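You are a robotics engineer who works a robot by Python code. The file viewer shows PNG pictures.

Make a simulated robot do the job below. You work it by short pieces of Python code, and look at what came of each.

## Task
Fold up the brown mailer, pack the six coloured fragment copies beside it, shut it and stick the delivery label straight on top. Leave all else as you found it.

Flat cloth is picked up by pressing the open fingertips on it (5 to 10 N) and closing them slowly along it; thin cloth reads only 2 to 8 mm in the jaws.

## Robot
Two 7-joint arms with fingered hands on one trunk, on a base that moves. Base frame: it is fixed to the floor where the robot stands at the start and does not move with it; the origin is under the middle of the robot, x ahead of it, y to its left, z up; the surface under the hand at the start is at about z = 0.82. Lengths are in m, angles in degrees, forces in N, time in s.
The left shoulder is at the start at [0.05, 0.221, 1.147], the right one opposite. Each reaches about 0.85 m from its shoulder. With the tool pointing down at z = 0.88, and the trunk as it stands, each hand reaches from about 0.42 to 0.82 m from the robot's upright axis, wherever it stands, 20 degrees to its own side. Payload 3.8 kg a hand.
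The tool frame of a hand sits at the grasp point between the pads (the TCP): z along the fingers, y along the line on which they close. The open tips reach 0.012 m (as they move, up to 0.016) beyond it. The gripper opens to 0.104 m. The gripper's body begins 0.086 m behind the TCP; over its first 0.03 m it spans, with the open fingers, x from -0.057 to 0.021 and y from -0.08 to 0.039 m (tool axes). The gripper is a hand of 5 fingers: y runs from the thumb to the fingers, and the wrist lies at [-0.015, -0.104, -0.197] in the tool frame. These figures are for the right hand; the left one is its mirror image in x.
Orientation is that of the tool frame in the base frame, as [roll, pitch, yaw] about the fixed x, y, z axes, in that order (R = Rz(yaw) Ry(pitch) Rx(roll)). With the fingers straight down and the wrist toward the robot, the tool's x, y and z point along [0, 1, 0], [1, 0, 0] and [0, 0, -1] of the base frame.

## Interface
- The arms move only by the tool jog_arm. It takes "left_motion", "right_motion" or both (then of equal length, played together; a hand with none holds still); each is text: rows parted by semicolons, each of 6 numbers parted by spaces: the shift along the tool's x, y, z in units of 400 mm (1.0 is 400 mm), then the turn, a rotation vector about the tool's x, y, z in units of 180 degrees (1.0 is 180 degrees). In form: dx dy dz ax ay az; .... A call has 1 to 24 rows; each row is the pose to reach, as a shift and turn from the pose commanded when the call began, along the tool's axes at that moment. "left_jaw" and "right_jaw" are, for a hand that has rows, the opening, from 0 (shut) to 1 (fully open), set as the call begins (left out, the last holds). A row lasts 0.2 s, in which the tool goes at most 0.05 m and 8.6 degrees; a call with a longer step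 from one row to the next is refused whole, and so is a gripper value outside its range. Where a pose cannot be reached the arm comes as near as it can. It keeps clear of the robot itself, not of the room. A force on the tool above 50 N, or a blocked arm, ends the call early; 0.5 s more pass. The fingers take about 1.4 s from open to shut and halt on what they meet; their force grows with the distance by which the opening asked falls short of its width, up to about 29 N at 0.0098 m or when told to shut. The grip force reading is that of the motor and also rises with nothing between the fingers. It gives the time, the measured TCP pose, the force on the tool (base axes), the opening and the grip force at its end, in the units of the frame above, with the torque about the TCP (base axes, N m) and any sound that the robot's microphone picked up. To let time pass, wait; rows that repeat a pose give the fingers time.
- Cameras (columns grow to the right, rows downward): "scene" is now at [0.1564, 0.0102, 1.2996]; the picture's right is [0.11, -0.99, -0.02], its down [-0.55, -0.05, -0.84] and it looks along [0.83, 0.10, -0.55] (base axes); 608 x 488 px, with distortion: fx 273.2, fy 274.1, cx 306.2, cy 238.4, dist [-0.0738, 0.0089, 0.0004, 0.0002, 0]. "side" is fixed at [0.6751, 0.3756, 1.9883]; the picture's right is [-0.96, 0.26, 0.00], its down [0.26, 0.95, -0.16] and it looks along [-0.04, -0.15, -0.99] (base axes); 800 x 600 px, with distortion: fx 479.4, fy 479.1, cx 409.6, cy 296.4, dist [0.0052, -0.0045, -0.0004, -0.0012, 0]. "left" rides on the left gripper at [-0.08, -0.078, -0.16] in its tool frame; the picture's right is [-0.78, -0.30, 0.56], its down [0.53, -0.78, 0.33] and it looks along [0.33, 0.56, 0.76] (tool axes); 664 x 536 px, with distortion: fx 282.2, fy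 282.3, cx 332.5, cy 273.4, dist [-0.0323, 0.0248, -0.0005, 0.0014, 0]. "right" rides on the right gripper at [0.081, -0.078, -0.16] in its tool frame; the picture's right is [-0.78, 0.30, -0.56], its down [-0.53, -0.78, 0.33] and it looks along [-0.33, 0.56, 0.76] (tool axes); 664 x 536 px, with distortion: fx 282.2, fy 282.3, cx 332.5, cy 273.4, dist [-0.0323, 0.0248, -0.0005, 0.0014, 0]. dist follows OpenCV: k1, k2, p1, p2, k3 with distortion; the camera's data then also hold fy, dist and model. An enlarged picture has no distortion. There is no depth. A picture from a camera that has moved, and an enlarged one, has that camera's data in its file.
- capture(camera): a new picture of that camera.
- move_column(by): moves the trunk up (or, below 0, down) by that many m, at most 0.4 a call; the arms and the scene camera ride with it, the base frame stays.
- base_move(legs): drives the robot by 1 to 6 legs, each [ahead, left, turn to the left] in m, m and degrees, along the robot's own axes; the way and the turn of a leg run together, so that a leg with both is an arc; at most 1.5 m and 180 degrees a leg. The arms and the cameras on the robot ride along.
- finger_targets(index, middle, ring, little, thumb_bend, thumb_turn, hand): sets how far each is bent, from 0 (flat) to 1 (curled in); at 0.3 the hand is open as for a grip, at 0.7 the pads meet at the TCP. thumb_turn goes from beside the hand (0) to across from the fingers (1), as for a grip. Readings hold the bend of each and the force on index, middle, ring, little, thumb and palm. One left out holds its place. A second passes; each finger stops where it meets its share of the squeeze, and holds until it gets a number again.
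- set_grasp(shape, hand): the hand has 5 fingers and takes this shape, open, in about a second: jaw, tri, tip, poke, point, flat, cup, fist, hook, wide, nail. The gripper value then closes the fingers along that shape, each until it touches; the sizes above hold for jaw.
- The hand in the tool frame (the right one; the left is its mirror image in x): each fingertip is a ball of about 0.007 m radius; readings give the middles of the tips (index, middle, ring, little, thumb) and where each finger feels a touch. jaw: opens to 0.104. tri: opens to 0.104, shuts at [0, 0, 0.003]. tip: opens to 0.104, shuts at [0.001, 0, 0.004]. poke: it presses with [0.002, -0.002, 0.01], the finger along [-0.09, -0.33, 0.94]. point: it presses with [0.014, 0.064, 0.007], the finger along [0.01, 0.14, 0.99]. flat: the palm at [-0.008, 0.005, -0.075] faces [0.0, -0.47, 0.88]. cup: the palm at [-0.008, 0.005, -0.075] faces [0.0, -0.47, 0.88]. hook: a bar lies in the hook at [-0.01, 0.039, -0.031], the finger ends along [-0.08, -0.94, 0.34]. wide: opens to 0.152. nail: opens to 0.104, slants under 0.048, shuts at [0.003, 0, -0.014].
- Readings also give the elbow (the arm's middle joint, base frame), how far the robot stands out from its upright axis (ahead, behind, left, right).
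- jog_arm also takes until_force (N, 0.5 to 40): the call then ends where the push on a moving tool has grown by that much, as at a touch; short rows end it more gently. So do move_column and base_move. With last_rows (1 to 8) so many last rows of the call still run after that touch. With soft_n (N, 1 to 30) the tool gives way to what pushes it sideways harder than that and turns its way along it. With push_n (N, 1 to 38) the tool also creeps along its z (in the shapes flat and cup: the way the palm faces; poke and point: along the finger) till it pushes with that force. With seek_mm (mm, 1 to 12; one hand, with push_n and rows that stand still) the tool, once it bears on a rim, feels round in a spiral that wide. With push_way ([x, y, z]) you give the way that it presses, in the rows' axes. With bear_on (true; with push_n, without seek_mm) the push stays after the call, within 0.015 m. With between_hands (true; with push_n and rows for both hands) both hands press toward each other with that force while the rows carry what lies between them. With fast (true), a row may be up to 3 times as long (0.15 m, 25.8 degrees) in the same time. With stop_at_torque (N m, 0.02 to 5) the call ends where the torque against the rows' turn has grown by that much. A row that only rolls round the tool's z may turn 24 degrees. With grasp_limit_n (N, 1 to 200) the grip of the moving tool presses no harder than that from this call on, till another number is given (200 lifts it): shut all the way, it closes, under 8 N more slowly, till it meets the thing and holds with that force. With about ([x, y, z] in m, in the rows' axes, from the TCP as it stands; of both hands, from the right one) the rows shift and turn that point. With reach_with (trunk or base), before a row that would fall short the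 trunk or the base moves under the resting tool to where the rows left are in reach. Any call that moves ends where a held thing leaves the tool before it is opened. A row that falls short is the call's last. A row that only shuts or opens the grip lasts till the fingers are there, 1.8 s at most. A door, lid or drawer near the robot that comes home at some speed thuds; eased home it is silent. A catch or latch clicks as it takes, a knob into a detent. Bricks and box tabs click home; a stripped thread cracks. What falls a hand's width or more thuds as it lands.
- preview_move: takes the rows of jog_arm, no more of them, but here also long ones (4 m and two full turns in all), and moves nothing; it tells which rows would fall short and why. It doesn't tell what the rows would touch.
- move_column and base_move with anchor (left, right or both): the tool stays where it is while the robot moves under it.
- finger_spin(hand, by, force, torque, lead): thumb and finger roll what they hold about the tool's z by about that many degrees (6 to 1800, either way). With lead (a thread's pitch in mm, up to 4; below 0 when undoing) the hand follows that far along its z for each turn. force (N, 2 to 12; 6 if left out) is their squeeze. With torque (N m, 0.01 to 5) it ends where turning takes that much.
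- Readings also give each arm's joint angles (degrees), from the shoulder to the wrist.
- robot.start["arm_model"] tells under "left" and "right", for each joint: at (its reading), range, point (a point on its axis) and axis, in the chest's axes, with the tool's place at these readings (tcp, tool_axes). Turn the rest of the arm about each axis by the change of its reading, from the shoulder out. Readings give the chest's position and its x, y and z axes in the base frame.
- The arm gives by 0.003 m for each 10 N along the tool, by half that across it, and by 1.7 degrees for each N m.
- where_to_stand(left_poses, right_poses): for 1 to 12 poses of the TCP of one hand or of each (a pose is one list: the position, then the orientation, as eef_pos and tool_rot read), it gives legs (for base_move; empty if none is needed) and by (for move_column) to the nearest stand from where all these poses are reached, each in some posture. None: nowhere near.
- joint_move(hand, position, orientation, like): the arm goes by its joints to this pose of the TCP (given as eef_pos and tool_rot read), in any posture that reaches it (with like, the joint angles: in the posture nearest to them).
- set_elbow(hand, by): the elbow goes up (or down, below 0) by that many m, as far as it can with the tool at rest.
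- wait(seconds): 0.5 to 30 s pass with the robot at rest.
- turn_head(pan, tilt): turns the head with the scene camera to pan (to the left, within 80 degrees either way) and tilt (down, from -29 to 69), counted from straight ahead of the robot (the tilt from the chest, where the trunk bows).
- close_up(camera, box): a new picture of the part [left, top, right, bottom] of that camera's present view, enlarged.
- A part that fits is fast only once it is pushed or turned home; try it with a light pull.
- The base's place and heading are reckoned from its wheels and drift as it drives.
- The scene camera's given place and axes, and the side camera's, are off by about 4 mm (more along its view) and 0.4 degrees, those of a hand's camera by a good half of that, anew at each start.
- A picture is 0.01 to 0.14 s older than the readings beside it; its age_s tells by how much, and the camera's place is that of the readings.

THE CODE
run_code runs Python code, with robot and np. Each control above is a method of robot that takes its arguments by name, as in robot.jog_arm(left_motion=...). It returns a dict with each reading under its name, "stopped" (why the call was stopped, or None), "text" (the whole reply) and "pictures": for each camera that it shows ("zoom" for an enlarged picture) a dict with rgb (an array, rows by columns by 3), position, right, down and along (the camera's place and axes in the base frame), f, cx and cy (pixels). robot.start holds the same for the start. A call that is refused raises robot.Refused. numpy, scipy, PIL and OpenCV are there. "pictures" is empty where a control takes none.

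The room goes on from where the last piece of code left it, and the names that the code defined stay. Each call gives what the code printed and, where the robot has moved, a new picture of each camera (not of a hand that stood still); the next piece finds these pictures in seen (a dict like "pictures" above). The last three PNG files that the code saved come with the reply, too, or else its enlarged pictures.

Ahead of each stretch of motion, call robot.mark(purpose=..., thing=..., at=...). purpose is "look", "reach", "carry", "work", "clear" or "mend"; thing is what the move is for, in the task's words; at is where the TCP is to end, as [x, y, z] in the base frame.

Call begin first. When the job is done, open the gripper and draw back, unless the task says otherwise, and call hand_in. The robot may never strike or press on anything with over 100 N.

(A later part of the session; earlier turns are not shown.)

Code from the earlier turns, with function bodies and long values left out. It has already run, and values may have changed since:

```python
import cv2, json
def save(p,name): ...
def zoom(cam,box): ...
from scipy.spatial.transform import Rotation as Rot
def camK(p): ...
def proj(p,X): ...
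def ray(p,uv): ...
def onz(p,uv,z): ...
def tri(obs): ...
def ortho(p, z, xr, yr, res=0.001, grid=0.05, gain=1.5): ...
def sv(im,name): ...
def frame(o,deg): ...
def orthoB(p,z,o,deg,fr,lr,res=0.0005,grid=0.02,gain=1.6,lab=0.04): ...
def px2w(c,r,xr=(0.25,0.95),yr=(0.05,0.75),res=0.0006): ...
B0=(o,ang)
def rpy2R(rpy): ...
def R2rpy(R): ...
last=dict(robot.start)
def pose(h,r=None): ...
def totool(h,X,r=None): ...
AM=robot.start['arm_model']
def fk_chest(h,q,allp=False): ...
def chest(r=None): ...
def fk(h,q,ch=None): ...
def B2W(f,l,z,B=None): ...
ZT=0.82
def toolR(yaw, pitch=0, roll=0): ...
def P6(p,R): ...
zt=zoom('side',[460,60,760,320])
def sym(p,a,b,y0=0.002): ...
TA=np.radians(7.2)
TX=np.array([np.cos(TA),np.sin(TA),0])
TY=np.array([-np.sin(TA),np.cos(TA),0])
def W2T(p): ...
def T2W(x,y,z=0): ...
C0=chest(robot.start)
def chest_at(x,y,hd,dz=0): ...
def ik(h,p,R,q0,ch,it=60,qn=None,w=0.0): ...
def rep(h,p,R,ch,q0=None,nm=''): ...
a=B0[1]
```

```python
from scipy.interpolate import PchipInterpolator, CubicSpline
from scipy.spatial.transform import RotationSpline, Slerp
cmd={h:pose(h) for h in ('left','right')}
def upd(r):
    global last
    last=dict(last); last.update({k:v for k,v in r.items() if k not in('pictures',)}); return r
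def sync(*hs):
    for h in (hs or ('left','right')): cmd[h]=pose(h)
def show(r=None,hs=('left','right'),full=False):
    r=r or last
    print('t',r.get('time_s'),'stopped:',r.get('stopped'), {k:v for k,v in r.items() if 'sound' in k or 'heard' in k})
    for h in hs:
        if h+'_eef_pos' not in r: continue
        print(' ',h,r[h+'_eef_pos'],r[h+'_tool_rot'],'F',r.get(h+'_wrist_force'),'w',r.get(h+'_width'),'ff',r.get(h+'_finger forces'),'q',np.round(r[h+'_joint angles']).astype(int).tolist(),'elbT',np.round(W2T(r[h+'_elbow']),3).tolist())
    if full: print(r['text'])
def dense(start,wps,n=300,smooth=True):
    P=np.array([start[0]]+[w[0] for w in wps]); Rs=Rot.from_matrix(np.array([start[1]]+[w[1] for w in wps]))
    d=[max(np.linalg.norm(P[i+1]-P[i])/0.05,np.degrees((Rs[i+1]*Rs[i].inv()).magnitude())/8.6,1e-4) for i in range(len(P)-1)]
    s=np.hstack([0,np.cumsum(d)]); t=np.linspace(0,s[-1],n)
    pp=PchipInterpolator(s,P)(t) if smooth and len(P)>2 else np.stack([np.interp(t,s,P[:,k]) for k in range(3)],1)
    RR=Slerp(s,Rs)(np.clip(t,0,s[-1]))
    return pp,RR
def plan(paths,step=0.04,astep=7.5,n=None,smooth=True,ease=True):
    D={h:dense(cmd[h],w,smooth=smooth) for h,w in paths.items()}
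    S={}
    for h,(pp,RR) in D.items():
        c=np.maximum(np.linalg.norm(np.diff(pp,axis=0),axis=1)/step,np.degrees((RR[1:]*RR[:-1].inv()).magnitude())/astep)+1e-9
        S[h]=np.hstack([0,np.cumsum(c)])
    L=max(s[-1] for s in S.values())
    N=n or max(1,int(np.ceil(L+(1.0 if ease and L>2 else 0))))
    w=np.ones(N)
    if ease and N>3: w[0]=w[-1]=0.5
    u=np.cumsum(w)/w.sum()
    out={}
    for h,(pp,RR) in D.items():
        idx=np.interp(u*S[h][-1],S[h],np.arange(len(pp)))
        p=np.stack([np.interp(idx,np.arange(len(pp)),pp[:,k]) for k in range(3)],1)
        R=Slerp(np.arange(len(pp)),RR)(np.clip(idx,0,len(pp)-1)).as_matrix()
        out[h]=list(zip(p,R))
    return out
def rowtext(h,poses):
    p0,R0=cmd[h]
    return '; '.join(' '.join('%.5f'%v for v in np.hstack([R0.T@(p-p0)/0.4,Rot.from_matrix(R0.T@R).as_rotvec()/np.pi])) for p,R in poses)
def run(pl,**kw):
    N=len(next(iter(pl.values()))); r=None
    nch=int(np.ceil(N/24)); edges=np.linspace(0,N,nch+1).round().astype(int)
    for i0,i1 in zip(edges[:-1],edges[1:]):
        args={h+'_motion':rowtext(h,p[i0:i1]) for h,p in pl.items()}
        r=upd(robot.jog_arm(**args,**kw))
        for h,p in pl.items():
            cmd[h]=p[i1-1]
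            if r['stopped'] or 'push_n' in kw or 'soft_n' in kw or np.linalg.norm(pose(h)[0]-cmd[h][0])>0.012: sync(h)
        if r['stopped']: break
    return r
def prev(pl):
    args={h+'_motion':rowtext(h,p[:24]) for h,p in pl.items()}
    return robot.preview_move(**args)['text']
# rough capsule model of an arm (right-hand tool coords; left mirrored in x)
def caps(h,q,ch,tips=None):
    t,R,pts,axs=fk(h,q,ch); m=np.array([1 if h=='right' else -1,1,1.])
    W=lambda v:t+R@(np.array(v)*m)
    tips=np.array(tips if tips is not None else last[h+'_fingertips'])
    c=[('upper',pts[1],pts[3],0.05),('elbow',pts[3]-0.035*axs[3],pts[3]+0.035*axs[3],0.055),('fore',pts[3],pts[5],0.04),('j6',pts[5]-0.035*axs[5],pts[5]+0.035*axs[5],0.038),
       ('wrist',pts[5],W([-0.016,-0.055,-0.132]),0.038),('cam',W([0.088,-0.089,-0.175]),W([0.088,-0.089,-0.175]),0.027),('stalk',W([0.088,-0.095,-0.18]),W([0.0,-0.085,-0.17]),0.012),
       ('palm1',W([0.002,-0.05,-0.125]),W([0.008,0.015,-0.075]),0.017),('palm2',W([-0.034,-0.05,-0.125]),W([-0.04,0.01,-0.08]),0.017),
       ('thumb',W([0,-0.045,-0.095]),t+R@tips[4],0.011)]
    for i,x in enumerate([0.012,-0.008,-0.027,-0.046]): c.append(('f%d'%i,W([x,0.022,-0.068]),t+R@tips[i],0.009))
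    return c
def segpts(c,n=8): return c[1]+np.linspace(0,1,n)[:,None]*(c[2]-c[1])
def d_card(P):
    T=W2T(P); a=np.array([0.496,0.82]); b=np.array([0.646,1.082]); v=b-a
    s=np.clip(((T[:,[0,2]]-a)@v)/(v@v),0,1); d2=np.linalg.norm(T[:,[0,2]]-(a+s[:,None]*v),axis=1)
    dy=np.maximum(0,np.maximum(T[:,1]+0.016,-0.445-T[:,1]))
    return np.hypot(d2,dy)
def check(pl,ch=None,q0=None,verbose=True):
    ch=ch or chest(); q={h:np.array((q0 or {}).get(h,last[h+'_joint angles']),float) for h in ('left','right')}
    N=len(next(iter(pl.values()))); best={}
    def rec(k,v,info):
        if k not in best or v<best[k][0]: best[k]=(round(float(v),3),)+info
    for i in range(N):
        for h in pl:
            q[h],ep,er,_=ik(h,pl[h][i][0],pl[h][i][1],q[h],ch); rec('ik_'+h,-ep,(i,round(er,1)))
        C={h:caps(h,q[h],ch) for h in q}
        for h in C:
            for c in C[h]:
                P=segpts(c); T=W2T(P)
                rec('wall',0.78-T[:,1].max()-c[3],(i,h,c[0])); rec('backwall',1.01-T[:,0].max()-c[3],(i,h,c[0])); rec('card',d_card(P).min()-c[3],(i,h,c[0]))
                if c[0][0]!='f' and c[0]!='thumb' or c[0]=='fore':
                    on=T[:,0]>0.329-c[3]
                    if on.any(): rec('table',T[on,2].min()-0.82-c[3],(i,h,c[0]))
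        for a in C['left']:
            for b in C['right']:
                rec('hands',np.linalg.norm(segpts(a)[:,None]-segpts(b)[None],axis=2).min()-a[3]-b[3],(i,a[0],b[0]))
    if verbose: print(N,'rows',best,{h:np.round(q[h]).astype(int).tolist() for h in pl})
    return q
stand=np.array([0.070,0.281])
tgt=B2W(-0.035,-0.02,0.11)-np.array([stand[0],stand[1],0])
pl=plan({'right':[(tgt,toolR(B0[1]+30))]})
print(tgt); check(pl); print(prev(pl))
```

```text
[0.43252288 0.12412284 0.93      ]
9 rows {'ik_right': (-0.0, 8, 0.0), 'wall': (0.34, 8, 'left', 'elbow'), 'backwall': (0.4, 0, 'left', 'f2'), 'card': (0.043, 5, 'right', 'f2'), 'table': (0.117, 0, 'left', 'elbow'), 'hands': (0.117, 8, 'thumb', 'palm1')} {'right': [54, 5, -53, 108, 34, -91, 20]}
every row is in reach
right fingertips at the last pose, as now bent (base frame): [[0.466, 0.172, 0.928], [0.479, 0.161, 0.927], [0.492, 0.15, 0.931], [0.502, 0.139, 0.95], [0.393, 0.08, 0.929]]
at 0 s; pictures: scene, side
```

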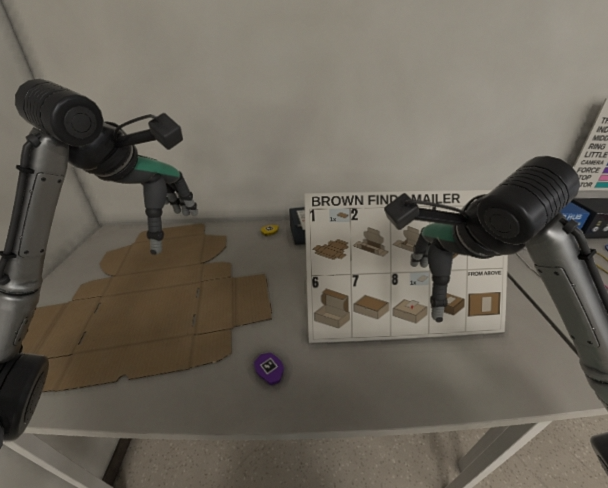

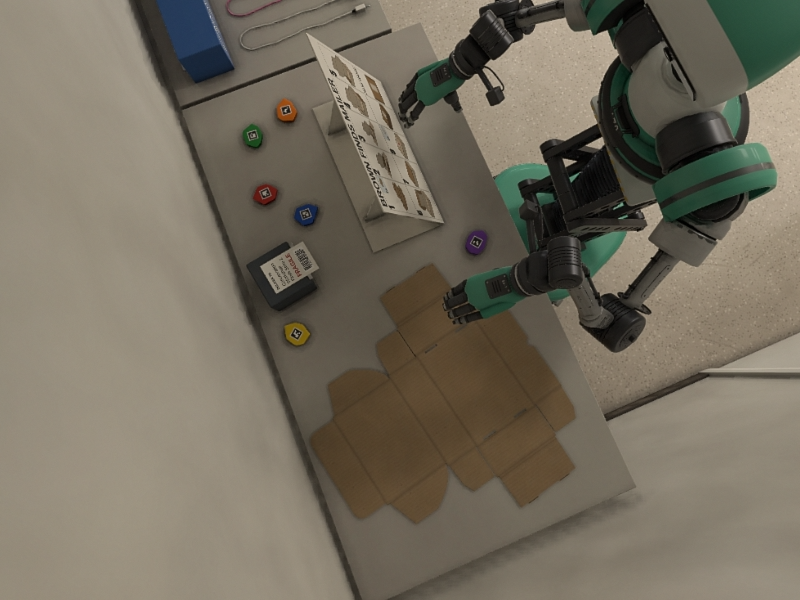

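```python
robot.mark(purpose='reach',thing='brown mailer',at=B2W(-0.035,-0.02,0.015).tolist())
pl=plan({'right':[(np.array([0.44,0.0,0.98]),toolR(25)),(tgt,toolR(B0[1]+30))]})
check(pl)
r=run(pl,right_jaw=0.85); show(r)
r=upd(robot.base_move(legs=[[0.071,0.277,0.0]])); show(r,full=True); sync()
r=upd(robot.turn_head(pan=24,tilt=38))
```

```text
9 rows {'ik_right': (-0.0, 8, 0.0), 'wall': (0.34, 8, 'left', 'elbow'), 'backwall': (0.4, 0, 'left', 'f2'), 'card': (0.057, 5, 'right', 'f2'), 'table': (0.117, 0, 'left', 'elbow'), 'hands': (0.117, 8, 'thumb', 'palm1')} {'right': [54, 6, -53, 108, 34, -90, 20]}
t 2.4 stopped: None {}
  left [0.5077, 0.2645, 1.0791] [180.0, 0.0, 90.1] F [0.1, 0.1, 0.3] w 0.1035 ff [0.1, 0.0, 0.0, 0.0, 0.0, 0.1] q [56, 37, -10, 116, 42, -115, 25] elbT [0.295, 0.358, 1.012]
  right [0.4324, 0.1225, 0.93] [179.8, 0.1, 138.7] F [-1.0, 0.4, -0.2] w 0.0856 ff [0.1, 0.0, 0.0, 0.0, 0.0, 0.0] q [62, 11, -60, 108, 41, -85, 26] elbT [0.259, -0.288, 0.985]
t 4.7 stopped: None {}
  left [0.5779, 0.5389, 1.0798] [-179.9, 0.1, 89.7] F [-0.3, 0.0, 0.2] w 0.1035 ff [0.0, 0.0, 0.1, 0.0, 0.0, 0.0] q [56, 37, -10, 116, 42, -115, 25] elbT [0.403, 0.619, 1.011]
  right [0.5042, 0.3968, 0.9296] [180.0, 0.1, 138.6] F [-0.4, -0.8, 0.1] w 0.0856 ff [0.0, 0.0, 0.0, 0.0, 0.0, 0.0] q [62, 11, -60, 108, 41, -85, 26] elbT [0.361, -0.021, 0.985]
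time_s: 4.7
left_eef_pos: [0.5779, 0.5389, 1.0798]
left_tool_rot: [-179.9, 0.1, 89.7]
left_wrist_force: [-0.3, 0.0, 0.2]
left_wrist_torque: [-0.02, -0.01, 0.01]
left_width: 0.1035
left_grasp_force: 0.1
left_shape: jaw
left_bend: [0.3, 0.3, 0.3, 0.3, 0.3, 0.97]
left_finger forces: [0.0, 0.0, 0.1, 0.0, 0.0, 0.0]
left_fingertips: [[-0.0062, 0.0585, 0.0034], [0.0113, 0.0591, 0.0035], [0.0287, 0.0596, -0.0006], [0.0423, 0.0572, -0.0186], [0.0004, -0.0587, 0.0026]]
left_joint angles: [56.2, 36.6, -9.8, 115.6, 42.2, -115.0, 24.9]
left_elbow: [0.3224, 0.6644, 1.0108]
right_eef_pos: [0.5042, 0.3968, 0.9296]
right_tool_rot: [180.0, 0.1, 138.6]
right_wrist_force: [-0.4, -0.8, 0.1]
right_wrist_torque: [0.01, 0.01, -0.01]
right_width: 0.0856
right_grasp_force: 0.0
right_shape: jaw
right_bend: [0.36, 0.36, 0.36, 0.36, 0.37, 0.98]
right_finger forces: [0.0, 0.0, 0.0, 0.0, 0.0, 0.0]
right_fingertips: [[0.0059, 0.0509, 0.0039], [-0.0107, 0.051, 0.0041], [-0.0273, 0.0511, -0.0001], [-0.0434, 0.0521, -0.0156], [-0.0004, -0.0515, 0.003]]
right_joint angles: [61.5, 11.0, -59.7, 107.9, 40.7, -85.3, 26.3]
right_elbow: [0.3611, 0.0242, 0.9849]
trunk travel left (down, up): [-0.225, 0.231]
robot x, y, heading: [0.0706, 0.277, -0.3]
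stands out: [0.585, 0.364, 0.468, 0.349]
chest position: [0.0808, 0.2768, 1.1522]
chest axes: [[0.99, -0.0054, -0.1412], [0.0052, 1.0, -0.0014], [0.1412, 0.0006, 0.99]]
head pan, tilt: [6.2, 25.3]
at 6 s; pictures: scene, right, left, side
```

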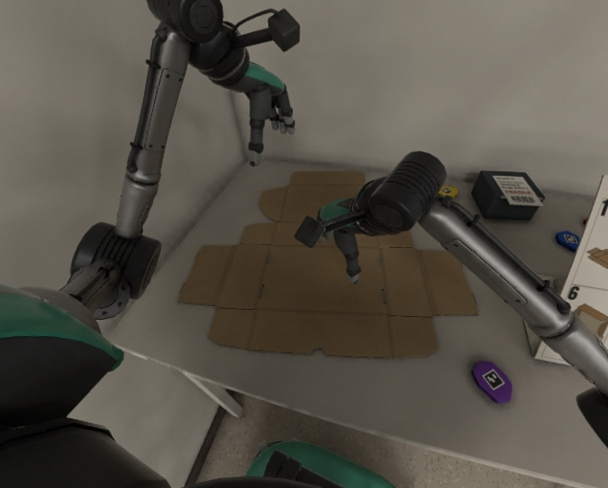

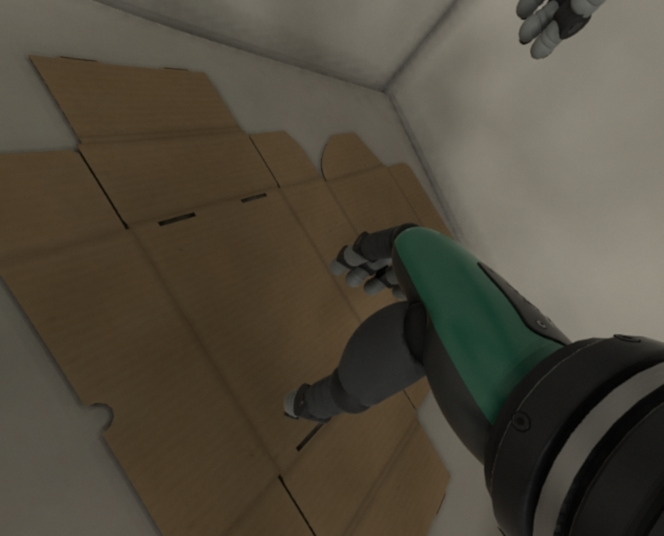

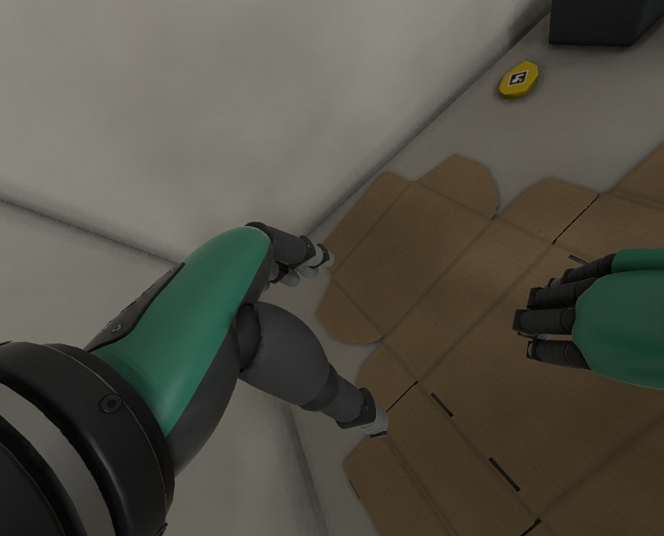

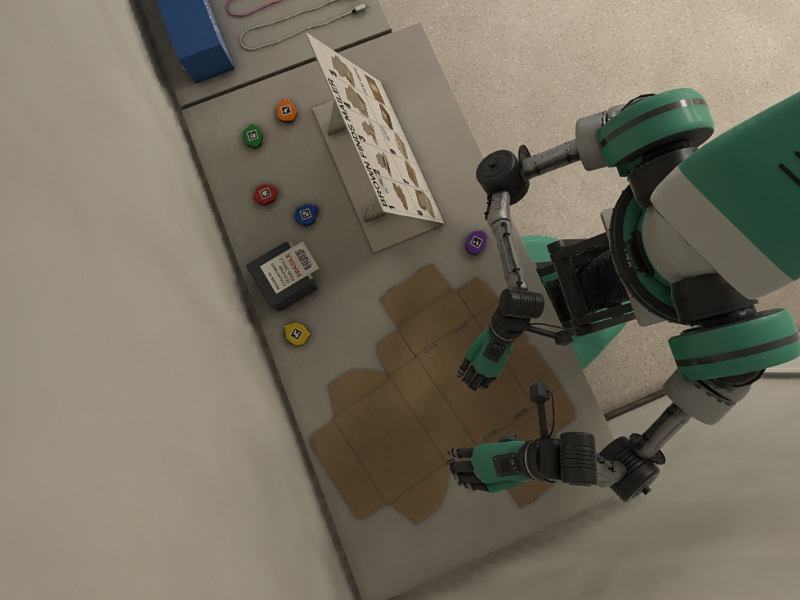

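```python
def rotax(p,a,deg):
    R=Rot.from_rotvec(np.array(a,float)*np.radians(deg)).as_matrix(); T=np.eye(4); T[:3,:3]=R; T[:3,3]=np.array(p)-R@np.array(p); return T
ZM=0.0015
ANG0=dict(F=0,Bk=0,lid=0,tuck=0,eFL=0,eFR=0,eBL=0,eBR=0,dL=0,dR=0,oL=0,oR=0,iL=0,iR=0)
def boxmodel(ang,B=None,local=False):
    A=dict(ANG0); A.update(ang); P={}
    def add(n,T,pts):
        X=np.array([[f/1000,l/1000,ZM,1] for f,l in pts]); P[n]=(X@T.T)[:,:3]
    I=np.eye(4)
    add('base',I,[(-84.5,-128.5),(84.5,-128.5),(84.5,128.5),(-84.5,128.5)])
    TF=rotax([-0.0845,0,ZM],[0,1,0],A['F']); add('F',TF,[(-84.5,-125.5),(-165,-125.5),(-165,-11),(-156,0),(-165,11),(-165,125.5),(-84.5,125.5)])
    TB=rotax([0.0845,0,ZM],[0,-1,0],A['Bk']); add('Bk',TB,[(84.5,-125.5),(166,-125.5),(166,125.5),(84.5,125.5)])
    TL=TB@rotax([0.166,0,ZM],[0,-1,0],A['lid']); add('lid',TL,[(166,-117.5),(330,-117.5),(330,117.5),(166,117.5)])
    TT=TL@rotax([0.33,0,ZM],[0,-1,0],A['tuck']); add('tuck',TT,[(330,-112),(388,-112),(400,-107),(405,-95),(405,95),(400,107),(388,112),(330,112)])
    for s,n in ((1,'L'),(-1,'R')):
        add('eF'+n,TF@rotax([0,s*0.1255,ZM],[s,0,0],A['eF'+n]),[(-87,s*125.5),(-87,s*205),(-147,s*205),(-159,s*180),(-162,s*125.5)])
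        add('eB'+n,TB@rotax([0,s*0.1255,ZM],[s,0,0],A['eB'+n]),[(87,s*125.5),(87,s*205),(147,s*205),(159,s*180),(162,s*125.5)])
        add('d'+n,TL@rotax([0,s*0.1175,ZM],[s,0,0],A['d'+n]),[(168,s*117.5),(172,s*133),(184,s*152),(205,s*171),(238,s*190),(298,s*190),(324,s*117.5)])
        TO=rotax([0,s*0.1285,ZM],[s,0,0],A['o'+n]); add('o'+n,TO,[(-85,s*128.5),(-85,s*209.5),(85,s*209.5),(85,s*128.5)])
        TS=TO@rotax([0,s*0.2095,ZM],[s,0,0],A['i'+n]/2); TI=TS@rotax([0,s*0.216,ZM],[s,0,0],A['i'+n]/2)
        add('i'+n,TI,[(-81,s*216),(-78,s*295),(-60,s*295),(-58,s*298),(-31,s*298),(-29,s*295),(29,s*295),(31,s*298),(58,s*298),(60,s*295),(78,s*295),(81,s*216)])
        for t in (1,-1): add('slot%s%d'%(n,t),I,[(t*27.5,s*120),(t*62,s*120),(t*62,s*124),(t*27.5,s*124)])
    if local: return P
    o,a=B or B0; O,ef,el=frame(o,a); M=np.array([ef,el,[0,0,1]])
    return {k:O+v@M+np.array([0,0,ZT]) for k,v in P.items()}
def overlay(p,ang,B=None,scale=1.5,gain=1.6,only=None,pts=None):
    im=cv2.resize(np.clip(np.asarray(p['rgb'])*gain,0,255).astype('uint8'),None,fx=scale,fy=scale,interpolation=cv2.INTER_CUBIC)
    if ang is not None:
      for k,v in boxmodel(ang,B).items():
        if only and k not in only: continue
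        vv=np.vstack([v,v[:1]]); d=np.vstack([vv[i]+np.linspace(0,1,6)[:,None]*(vv[i+1]-vv[i]) for i in range(len(v))])
        uv=(proj(p,d)+0.5)*scale-0.5
        if np.abs(uv).max()>5000: continue
        cv2.polylines(im,[np.round(uv*16).astype('int32')],False,(0,255,255),1,cv2.LINE_AA,4)
    if pts is not None:
        for u in (proj(p,pts)+0.5)*scale-0.5: cv2.circle(im,tuple(np.round(u).astype(int).tolist()),3,(255,0,0),-1)
    return im
def cap(c): return robot.capture(camera=c)['pictures'][c]
def W2B(X,B=None):
    o,a=B or B0; O,ef,el=frame(o,a); return (np.array(X)-O-np.array([0,0,ZT]))@np.array([ef,el,[0,0,1]]).T
def tipsW(h): 
    p,R=pose(h); return p+np.array(last[h+'_fingertips'])@R.T
sv(overlay(seen['left'],{}),'a.png'); sv(overlay(seen['right'],{}),'b.png'); sv(overlay(seen['scene'],{}),'c.png')
```

```text
at 6 s; pictures: a.png, b.png, c.png
```

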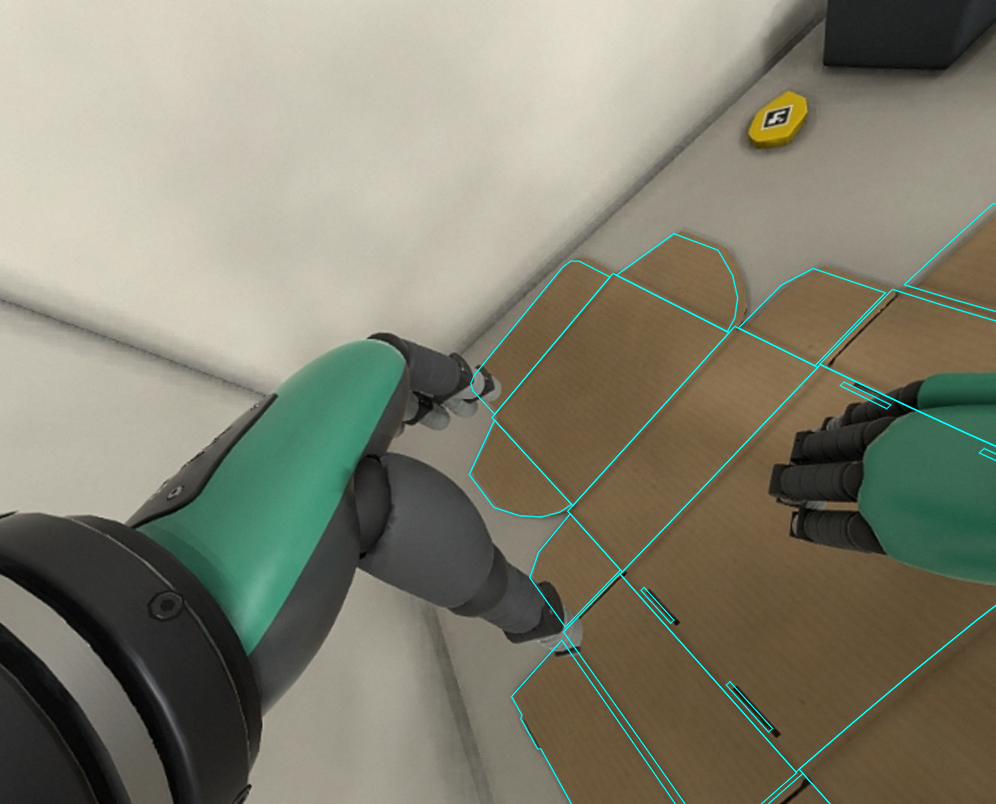

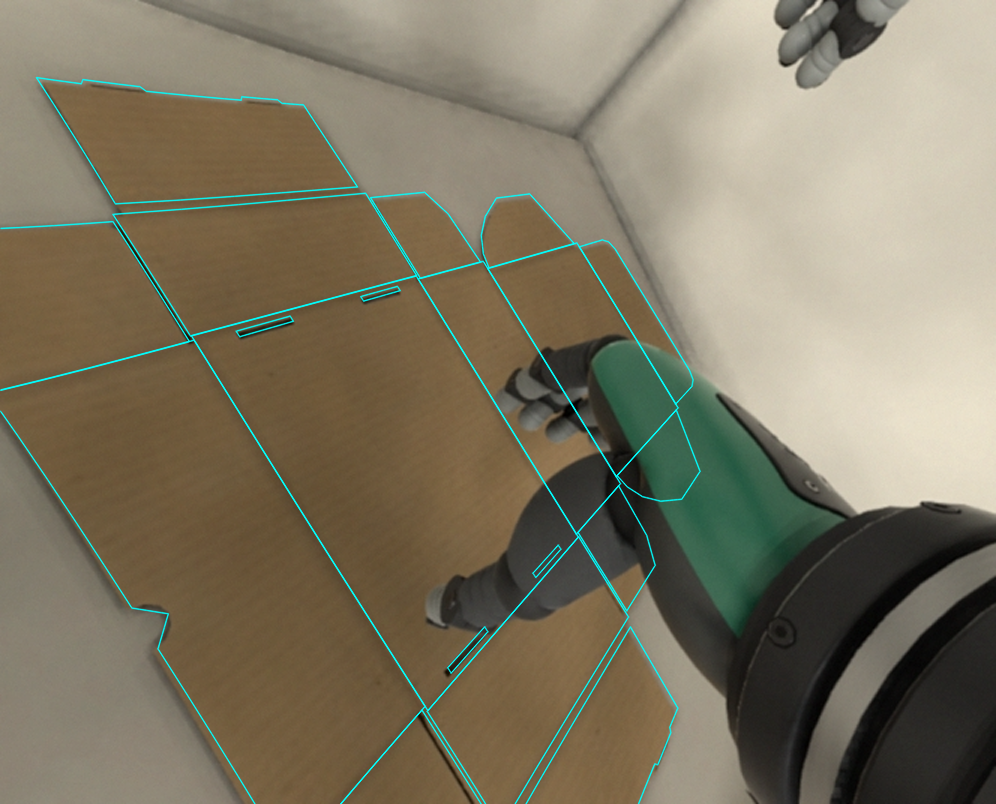

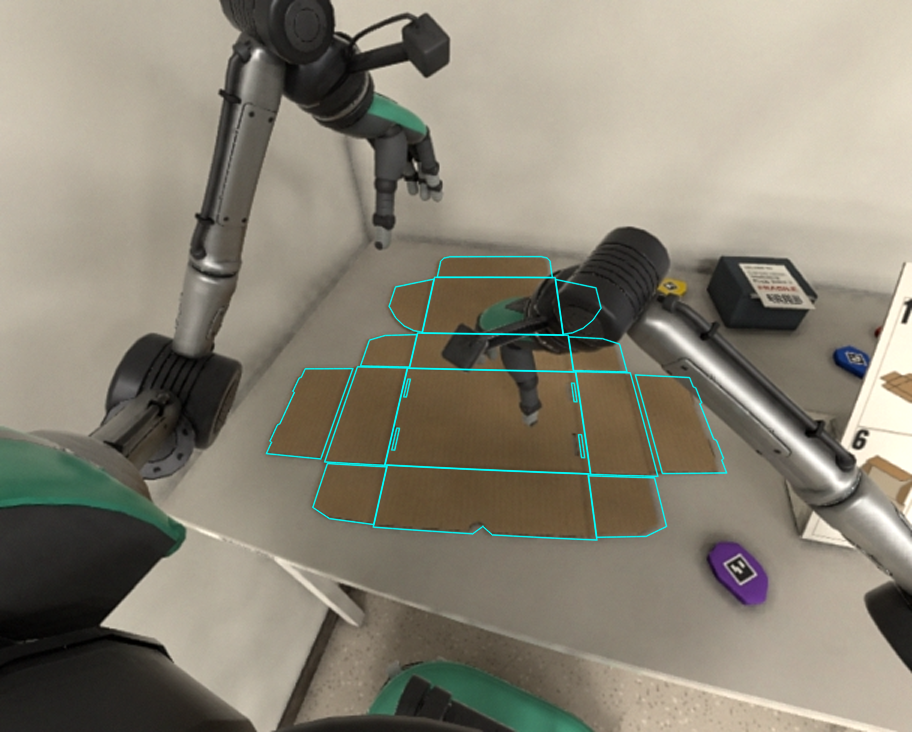

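```python
robot.mark(purpose='reach',thing='brown mailer: back wall and lid',at=B2W(0.30,0.15,0.005).tolist())
r=upd(robot.set_grasp(shape='nail',hand='left')); print(r['left_fingertips'],r['left_bend'],r['left_width'])
a=B0[1]
for pitch in (0,-5,-10):
    for f in (0.29,0.30,0.31):
        rep('left',B2W(f,0.15,0.005),toolR(a,pitch),chest(),nm='%d %.2f'%(pitch,f))
print(np.round(W2T(fk('left',last['left_joint angles'])[2][1]),3))
```

```text
[[-0.0006, 0.0578, 0.0028], [0.0088, -0.0042, -0.0454], [0.0252, -0.0075, -0.0523], [0.0368, -0.0088, -0.055], [0.0004, -0.0587, 0.0026]] [0.31, 0.92, 0.94, 0.92, 0.33, 0.97] 0.0978
0 0.29 left err 0.000 0.0 [53, 29, -17, 60, 21, -66, 19] elbowT [0.4  0.58 0.98] wristT [0.73 0.56 1.02]
0 0.30 left err 0.000 0.0 [56, 28, -17, 55, 21, -64, 18] elbowT [0.41 0.58 0.99] wristT [0.74 0.57 1.02]
0 0.31 left err 0.000 0.0 [59, 27, -18, 50, 21, -62, 16] elbowT [0.42 0.57 1.  ] wristT [0.75 0.57 1.02]
-5 0.29 left err 0.000 0.0 [59, 28, -18, 53, 23, -69, 16] elbowT [0.42 0.57 1.  ] wristT [0.75 0.57 1.03]
-5 0.30 left err 0.000 0.0 [62, 26, -19, 47, 23, -67, 15] elbowT [0.43 0.57 1.01] wristT [0.76 0.57 1.03]
-5 0.31 left err 0.000 0.0 [65, 25, -19, 41, 23, -64, 13] elbowT [0.44 0.56 1.02] wristT [0.77 0.57 1.03]
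-10 0.29 left err 0.000 0.0 [65, 26, -20, 43, 24, -71, 13] elbowT [0.43 0.56 1.02] wristT [0.76 0.57 1.04]
-10 0.30 left err 0.000 0.0 [69, 24, -20, 35, 24, -68, 11] elbowT [0.44 0.55 1.04] wristT [0.77 0.57 1.04]
-10 0.31 left err 0.000 0.0 [75, 22, -21, 24, 24, -63, 9] elbowT [0.46 0.54 1.06] wristT [0.78 0.58 1.04]
[0.182 0.478 1.147]
at 7 s; pictures: scene, left, side
```

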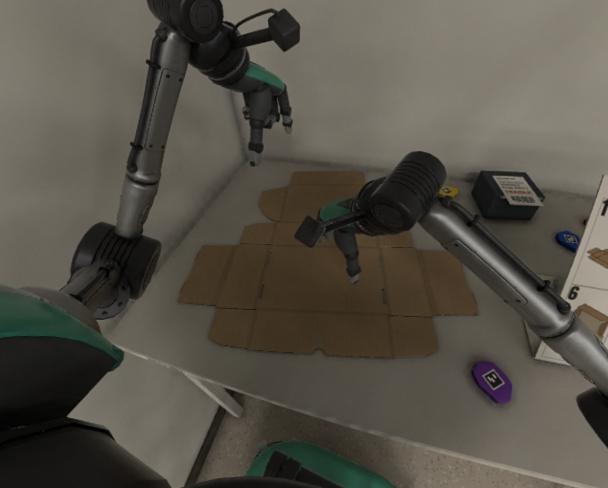

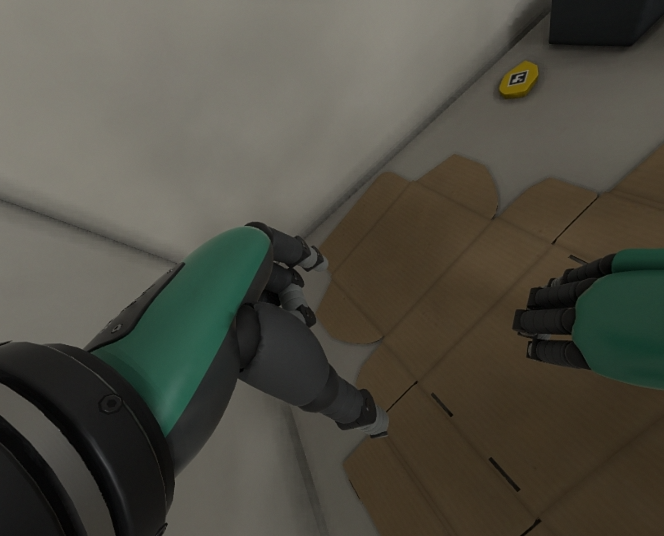

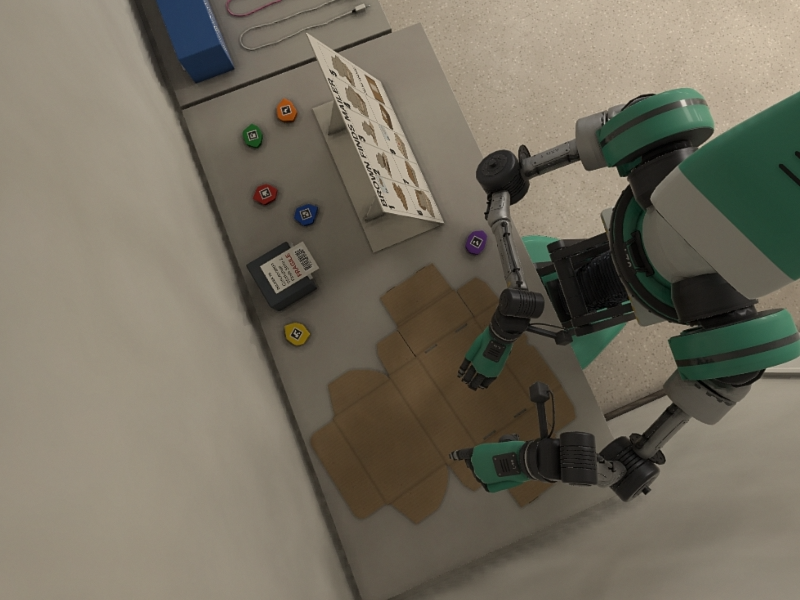

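```python
a=B0[1]
pl=plan({'left':[(B2W(0.20,0.135,0.14),toolR(a,-3)),(B2W(0.305,0.148,0.035),toolR(a+6,-8))],'right':[(B2W(-0.035,-0.02,0.022),toolR(a+30))]})
check(pl)
r=run(pl,left_jaw=0.36); show(r); print(r['left_fingertips'],r['left_bend'])
print(np.round(W2B(tipsW('left')),4)); print(np.round(W2B(tipsW('right')),4))
```

```text
10 rows {'ik_left': (-0.0, 9, 0.0), 'ik_right': (-0.0, 9, 0.0), 'wall': (0.066, 2, 'left', 'elbow'), 'backwall': (0.098, 9, 'left', 'f0'), 'card': (0.143, 0, 'right', 'elbow'), 'table': (0.055, 9, 'right', 'elbow'), 'hands': (0.1, 9, 'elbow', 'cam')} {'left': [69, 25, -21, 41, 21, -72, 20], 'right': [55, 12, -66, 103, 34, -75, 25]}
t 11.6 stopped: None {}
  left [0.7752, 0.6714, 0.8542] [-172.1, 0.2, 114.9] F [0.2, -0.1, 0.4] w 0.037 ff [0.0, 0.1, 0.0, 0.1, 0.1, 0.0] q [70, 26, -25, 40, 24, -70, 21] elbT [0.442, 0.56, 1.044]
  right [0.5027, 0.4042, 0.8416] [179.9, 0.1, 138.6] F [0.6, 0.6, 0.0] w 0.0856 ff [0.1, 0.0, 0.0, 0.1, 0.0, 0.0] q [54, 12, -66, 104, 33, -75, 26] elbT [0.337, -0.026, 0.951]
[[-0.0014, 0.0264, -0.0145], [0.0091, -0.0041, -0.047], [0.0248, -0.0071, -0.0548], [0.0368, -0.0074, -0.0625], [-0.0019, -0.0268, -0.0148]] [0.66, 0.93, 0.95, 0.96, 0.45, 1.0]
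[[0.3369 0.1463 0.0449]
 [0.3101 0.1541 0.0813]
 [0.3065 0.1696 0.0894]
 [0.306  0.1816 0.097 ]
 [0.2846 0.1402 0.0525]]
[[ 0.0061  0.0095  0.0178]
 [ 0.0144 -0.0048  0.0176]
 [ 0.0228 -0.0191  0.0218]
 [ 0.0316 -0.0326  0.0374]
 [-0.0796 -0.0469  0.0185]]
at 12 s; pictures: scene, right, left, side
```

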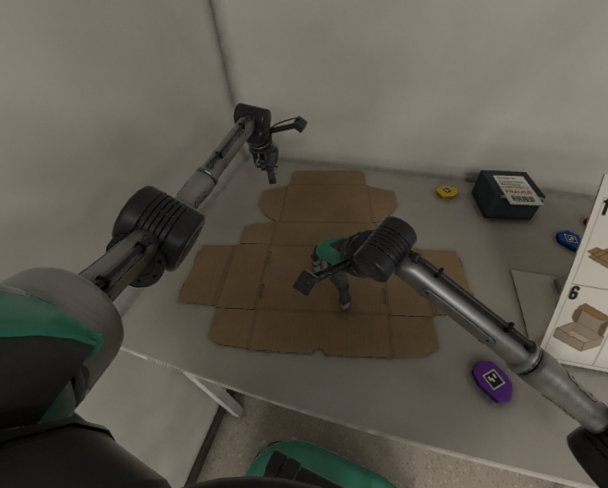

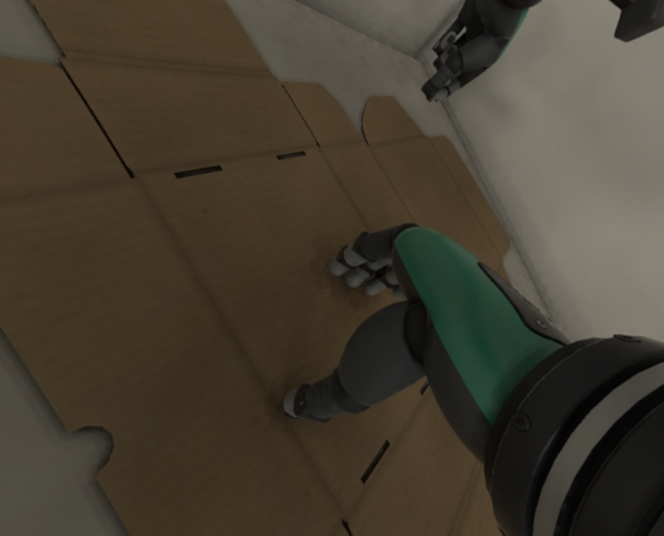

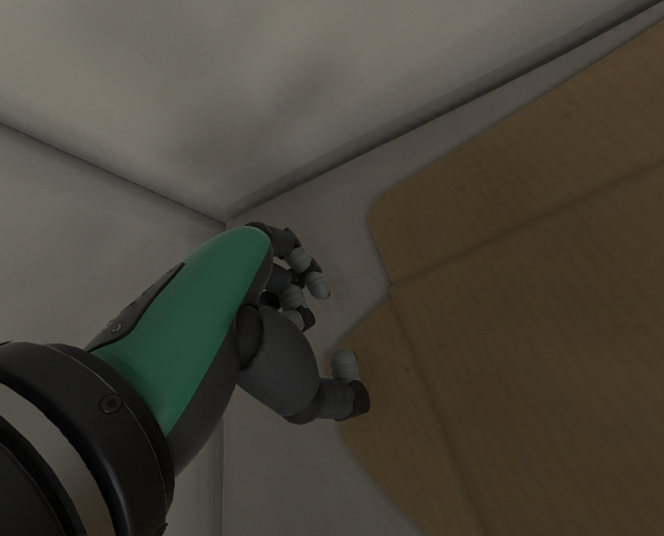

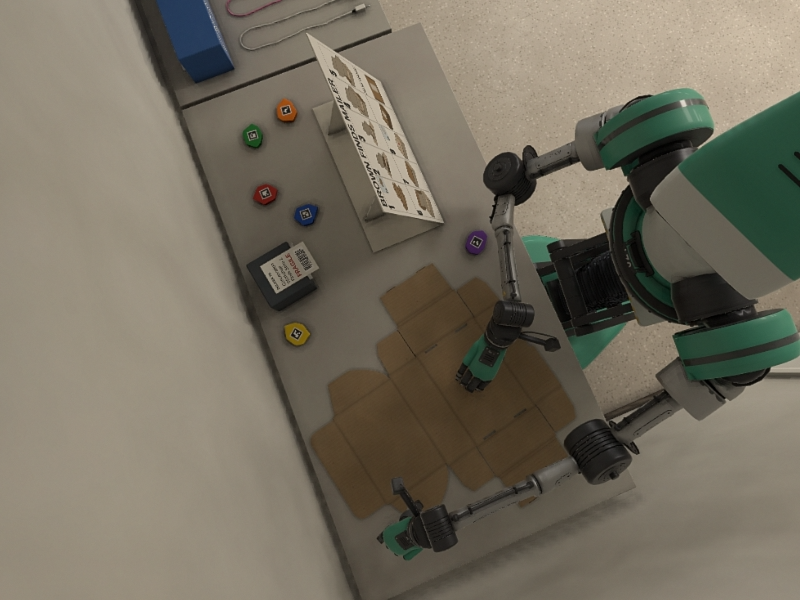

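```python
def planeview(p,O,ex,ey,xr,yr,res=0.0002,gain=2.0,grid=0.01):
    xs=np.arange(xr[0],xr[1],res); ys=np.arange(yr[1],yr[0],-res)
    X,Y=np.meshgrid(xs,ys); P=O+X.ravel()[:,None]*ex+Y.ravel()[:,None]*ey
    uv=proj(p,P).astype('float32')
    im=cv2.remap(np.asarray(p['rgb']).astype('uint8'),uv[:,0].reshape(X.shape),uv[:,1].reshape(X.shape),cv2.INTER_CUBIC)
    im=np.clip(im*gain,0,255).astype('uint8').copy()
    for x in np.arange(np.ceil(xr[0]/grid),xr[1]/grid)*grid:
        c=int(round((x-xr[0])/res)); cv2.putText(im,'%d'%round(x*1000),(c-10,12),0,0.4,(255,255,0),1)
        for y in np.arange(np.ceil(yr[0]/grid),yr[1]/grid)*grid:
            r=int(round((yr[1]-y)/res)); im[max(r-1,0):r+1,max(c-1,0):c+1]=(0,255,255)
    for y in np.arange(np.ceil(yr[0]/grid),yr[1]/grid)*grid:
        r=int(round((yr[1]-y)/res)); cv2.putText(im,'%d'%round(y*1000),(2,r+4),0,0.4,(255,255,0),1)
    return im
zl=zoom('left',[235,205,455,435]); p,R=pose('left')
sv(overlay(zl,{},scale=1.5,gain=2.2,pts=tipsW('left')[[0,4]]),'a.png')
sv(planeview(zl,p-0.002*R[:,0],R[:,1],-R[:,2],(-0.07,0.07),(-0.02,0.09)),'b.png')
```

```text
at 12 s; pictures: a.png, b.png
```

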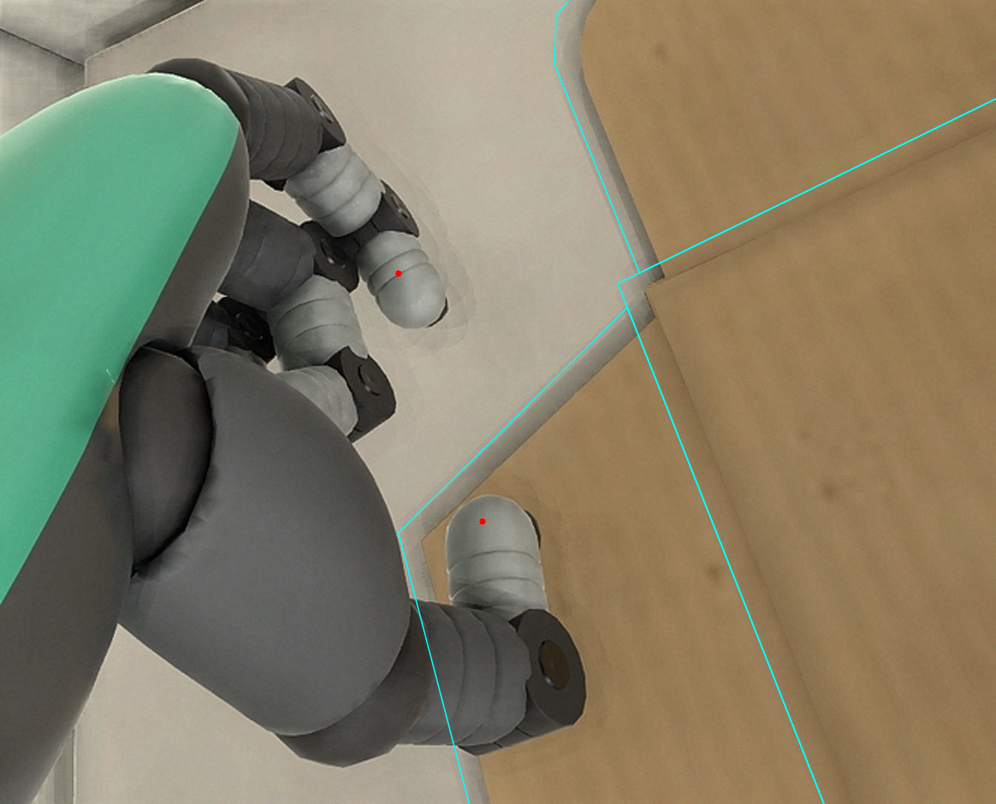

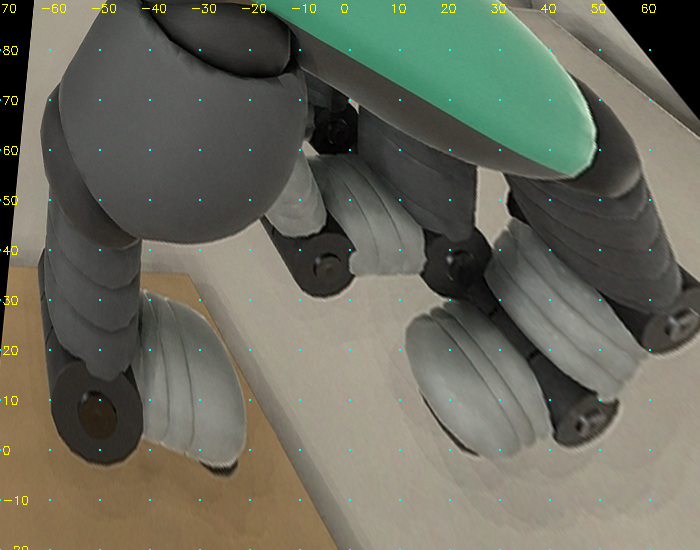

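```python
r=upd(robot.set_grasp(shape='hook',hand='left')); print(r['left_fingertips'],r['left_bend'],r['left_width'])
robot.mark(purpose='work',thing='brown mailer: hold the floor down',at=B2W(-0.035,-0.02,0.013).tolist())
p,R=cmd['right']
pl={'right':[(p-np.array([0,0,0.004]),R)]*1+[(p-np.array([0,0,0.006]),R)]*4}
r=run(pl,push_n=10,bear_on=True); show(r,full=True)
print(np.round(W2B(tipsW('right')),4)); print(np.round(W2B(tipsW('left')),4))
zl=zoom('left',[235,205,455,435]); sv(overlay(zl,{},scale=1.5,gain=2.2,pts=tipsW('left')),'a.png')
```

```text
[[-0.0083, 0.0344, -0.0162], [0.0095, 0.0376, -0.01], [0.0276, 0.0339, -0.013], [0.0466, 0.0256, -0.0279], [-0.0497, 0.0497, -0.0427]] [0.59, 0.51, 0.54, 0.62, 0.75, 0.17] 0.04
t 14.4 stopped: None {}
  left [0.773, 0.6708, 0.8551] [-172.2, 0.2, 114.9] F [0.2, -0.3, -0.6] w 0.04 ff [0.1, 0.0, 0.0, 0.0, 0.1, 0.0] q [70, 26, -25, 40, 24, -70, 21] elbT [0.445, 0.557, 1.045]
  right [0.5013, 0.405, 0.8345] [179.2, 0.2, 138.5] F [-0.4, -0.6, 10.7] w 0.0854 ff [0.1, 7.2, 0.0, 0.0, 3.0, 0.0] q [53, 13, -66, 103, 32, -73, 25] elbT [0.334, -0.025, 0.949]
time_s: 14.4
left_eef_pos: [0.773, 0.6708, 0.8551]
left_tool_rot: [-172.2, 0.2, 114.9]
left_wrist_force: [0.2, -0.3, -0.6]
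left_mean force: [-0.3, -0.13, -0.2]
left_wrist_torque: [0.04, 0.01, 0.0]
left_width: 0.04
left_grasp_force: 0.0
left_shape: hook
left_bend: [0.59, 0.52, 0.58, 0.67, 0.78, 0.13]
left_finger forces: [0.1, 0.0, 0.0, 0.0, 0.1, 0.0]
left_fingertips: [[-0.0076, 0.0328, -0.0181], [0.0097, 0.0367, -0.0106], [0.0279, 0.0317, -0.0157], [0.0471, 0.0208, -0.0303], [-0.0495, 0.0477, -0.0427]]
left_joint angles: [69.9, 25.8, -25.1, 40.5, 24.2, -70.4, 21.4]
left_elbow: [0.3716, 0.6087, 1.0453]
right_eef_pos: [0.5013, 0.405, 0.8345]
right_tool_rot: [179.2, 0.2, 138.5]
right_wrist_force: [-0.4, -0.6, 10.7]
right_mean force: [0.11, -0.12, 12.03]
right_still pressing with: 10
right_wrist_torque: [0.14, -0.2, -0.04]
right_width: 0.0854
right_grasp_force: 0.1
right_shape: jaw
right_bend: [0.36, 0.37, 0.36, 0.36, 0.37, 0.98]
right_finger forces: [0.1, 7.2, 0.0, 0.0, 3.0, 0.0]
right_fingertips: [[0.0059, 0.0509, 0.0039], [-0.0103, 0.0511, 0.0028], [-0.0273, 0.0511, -0.0001], [-0.0434, 0.0521, -0.0156], [-0.0001, -0.0516, 0.0026]]
right_touch: [-, [-0.008, 0.0518, 0.0108], -, -, [0.001, -0.0559, 0.0096]]
right_joint angles: [53.2, 12.7, -66.1, 103.4, 32.0, -73.3, 25.4]
right_elbow: [0.3347, 0.0174, 0.9488]
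right joints allow a turn about the tool's z of: [80.0, -130.0]
trunk travel left (down, up): [-0.225, 0.231]
robot x, y, heading: [0.0705, 0.2766, -0.3]
stands out: [0.782, 0.364, 0.48, 0.35]
chest position: [0.0808, 0.2741, 1.1514]
chest axes: [[0.99, -0.0053, -0.1407], [0.0054, 1.0, 0.0002], [0.1407, -0.001, 0.99]]
head pan, tilt: [24.1, 38.0]
[[ 0.0051  0.0107  0.0113]
 [ 0.0133 -0.0033  0.0124]
 [ 0.0217 -0.018   0.0154]
 [ 0.0304 -0.0316  0.031 ]
 [-0.0809 -0.0454  0.0112]]
[[0.342  0.141  0.0486]
 [0.343  0.1585 0.0406]
 [0.3368 0.1762 0.0463]
 [0.3259 0.1944 0.0621]
 [0.3645 0.1014 0.0711]]
at 14 s; pictures: scene, right, side, a.png
```

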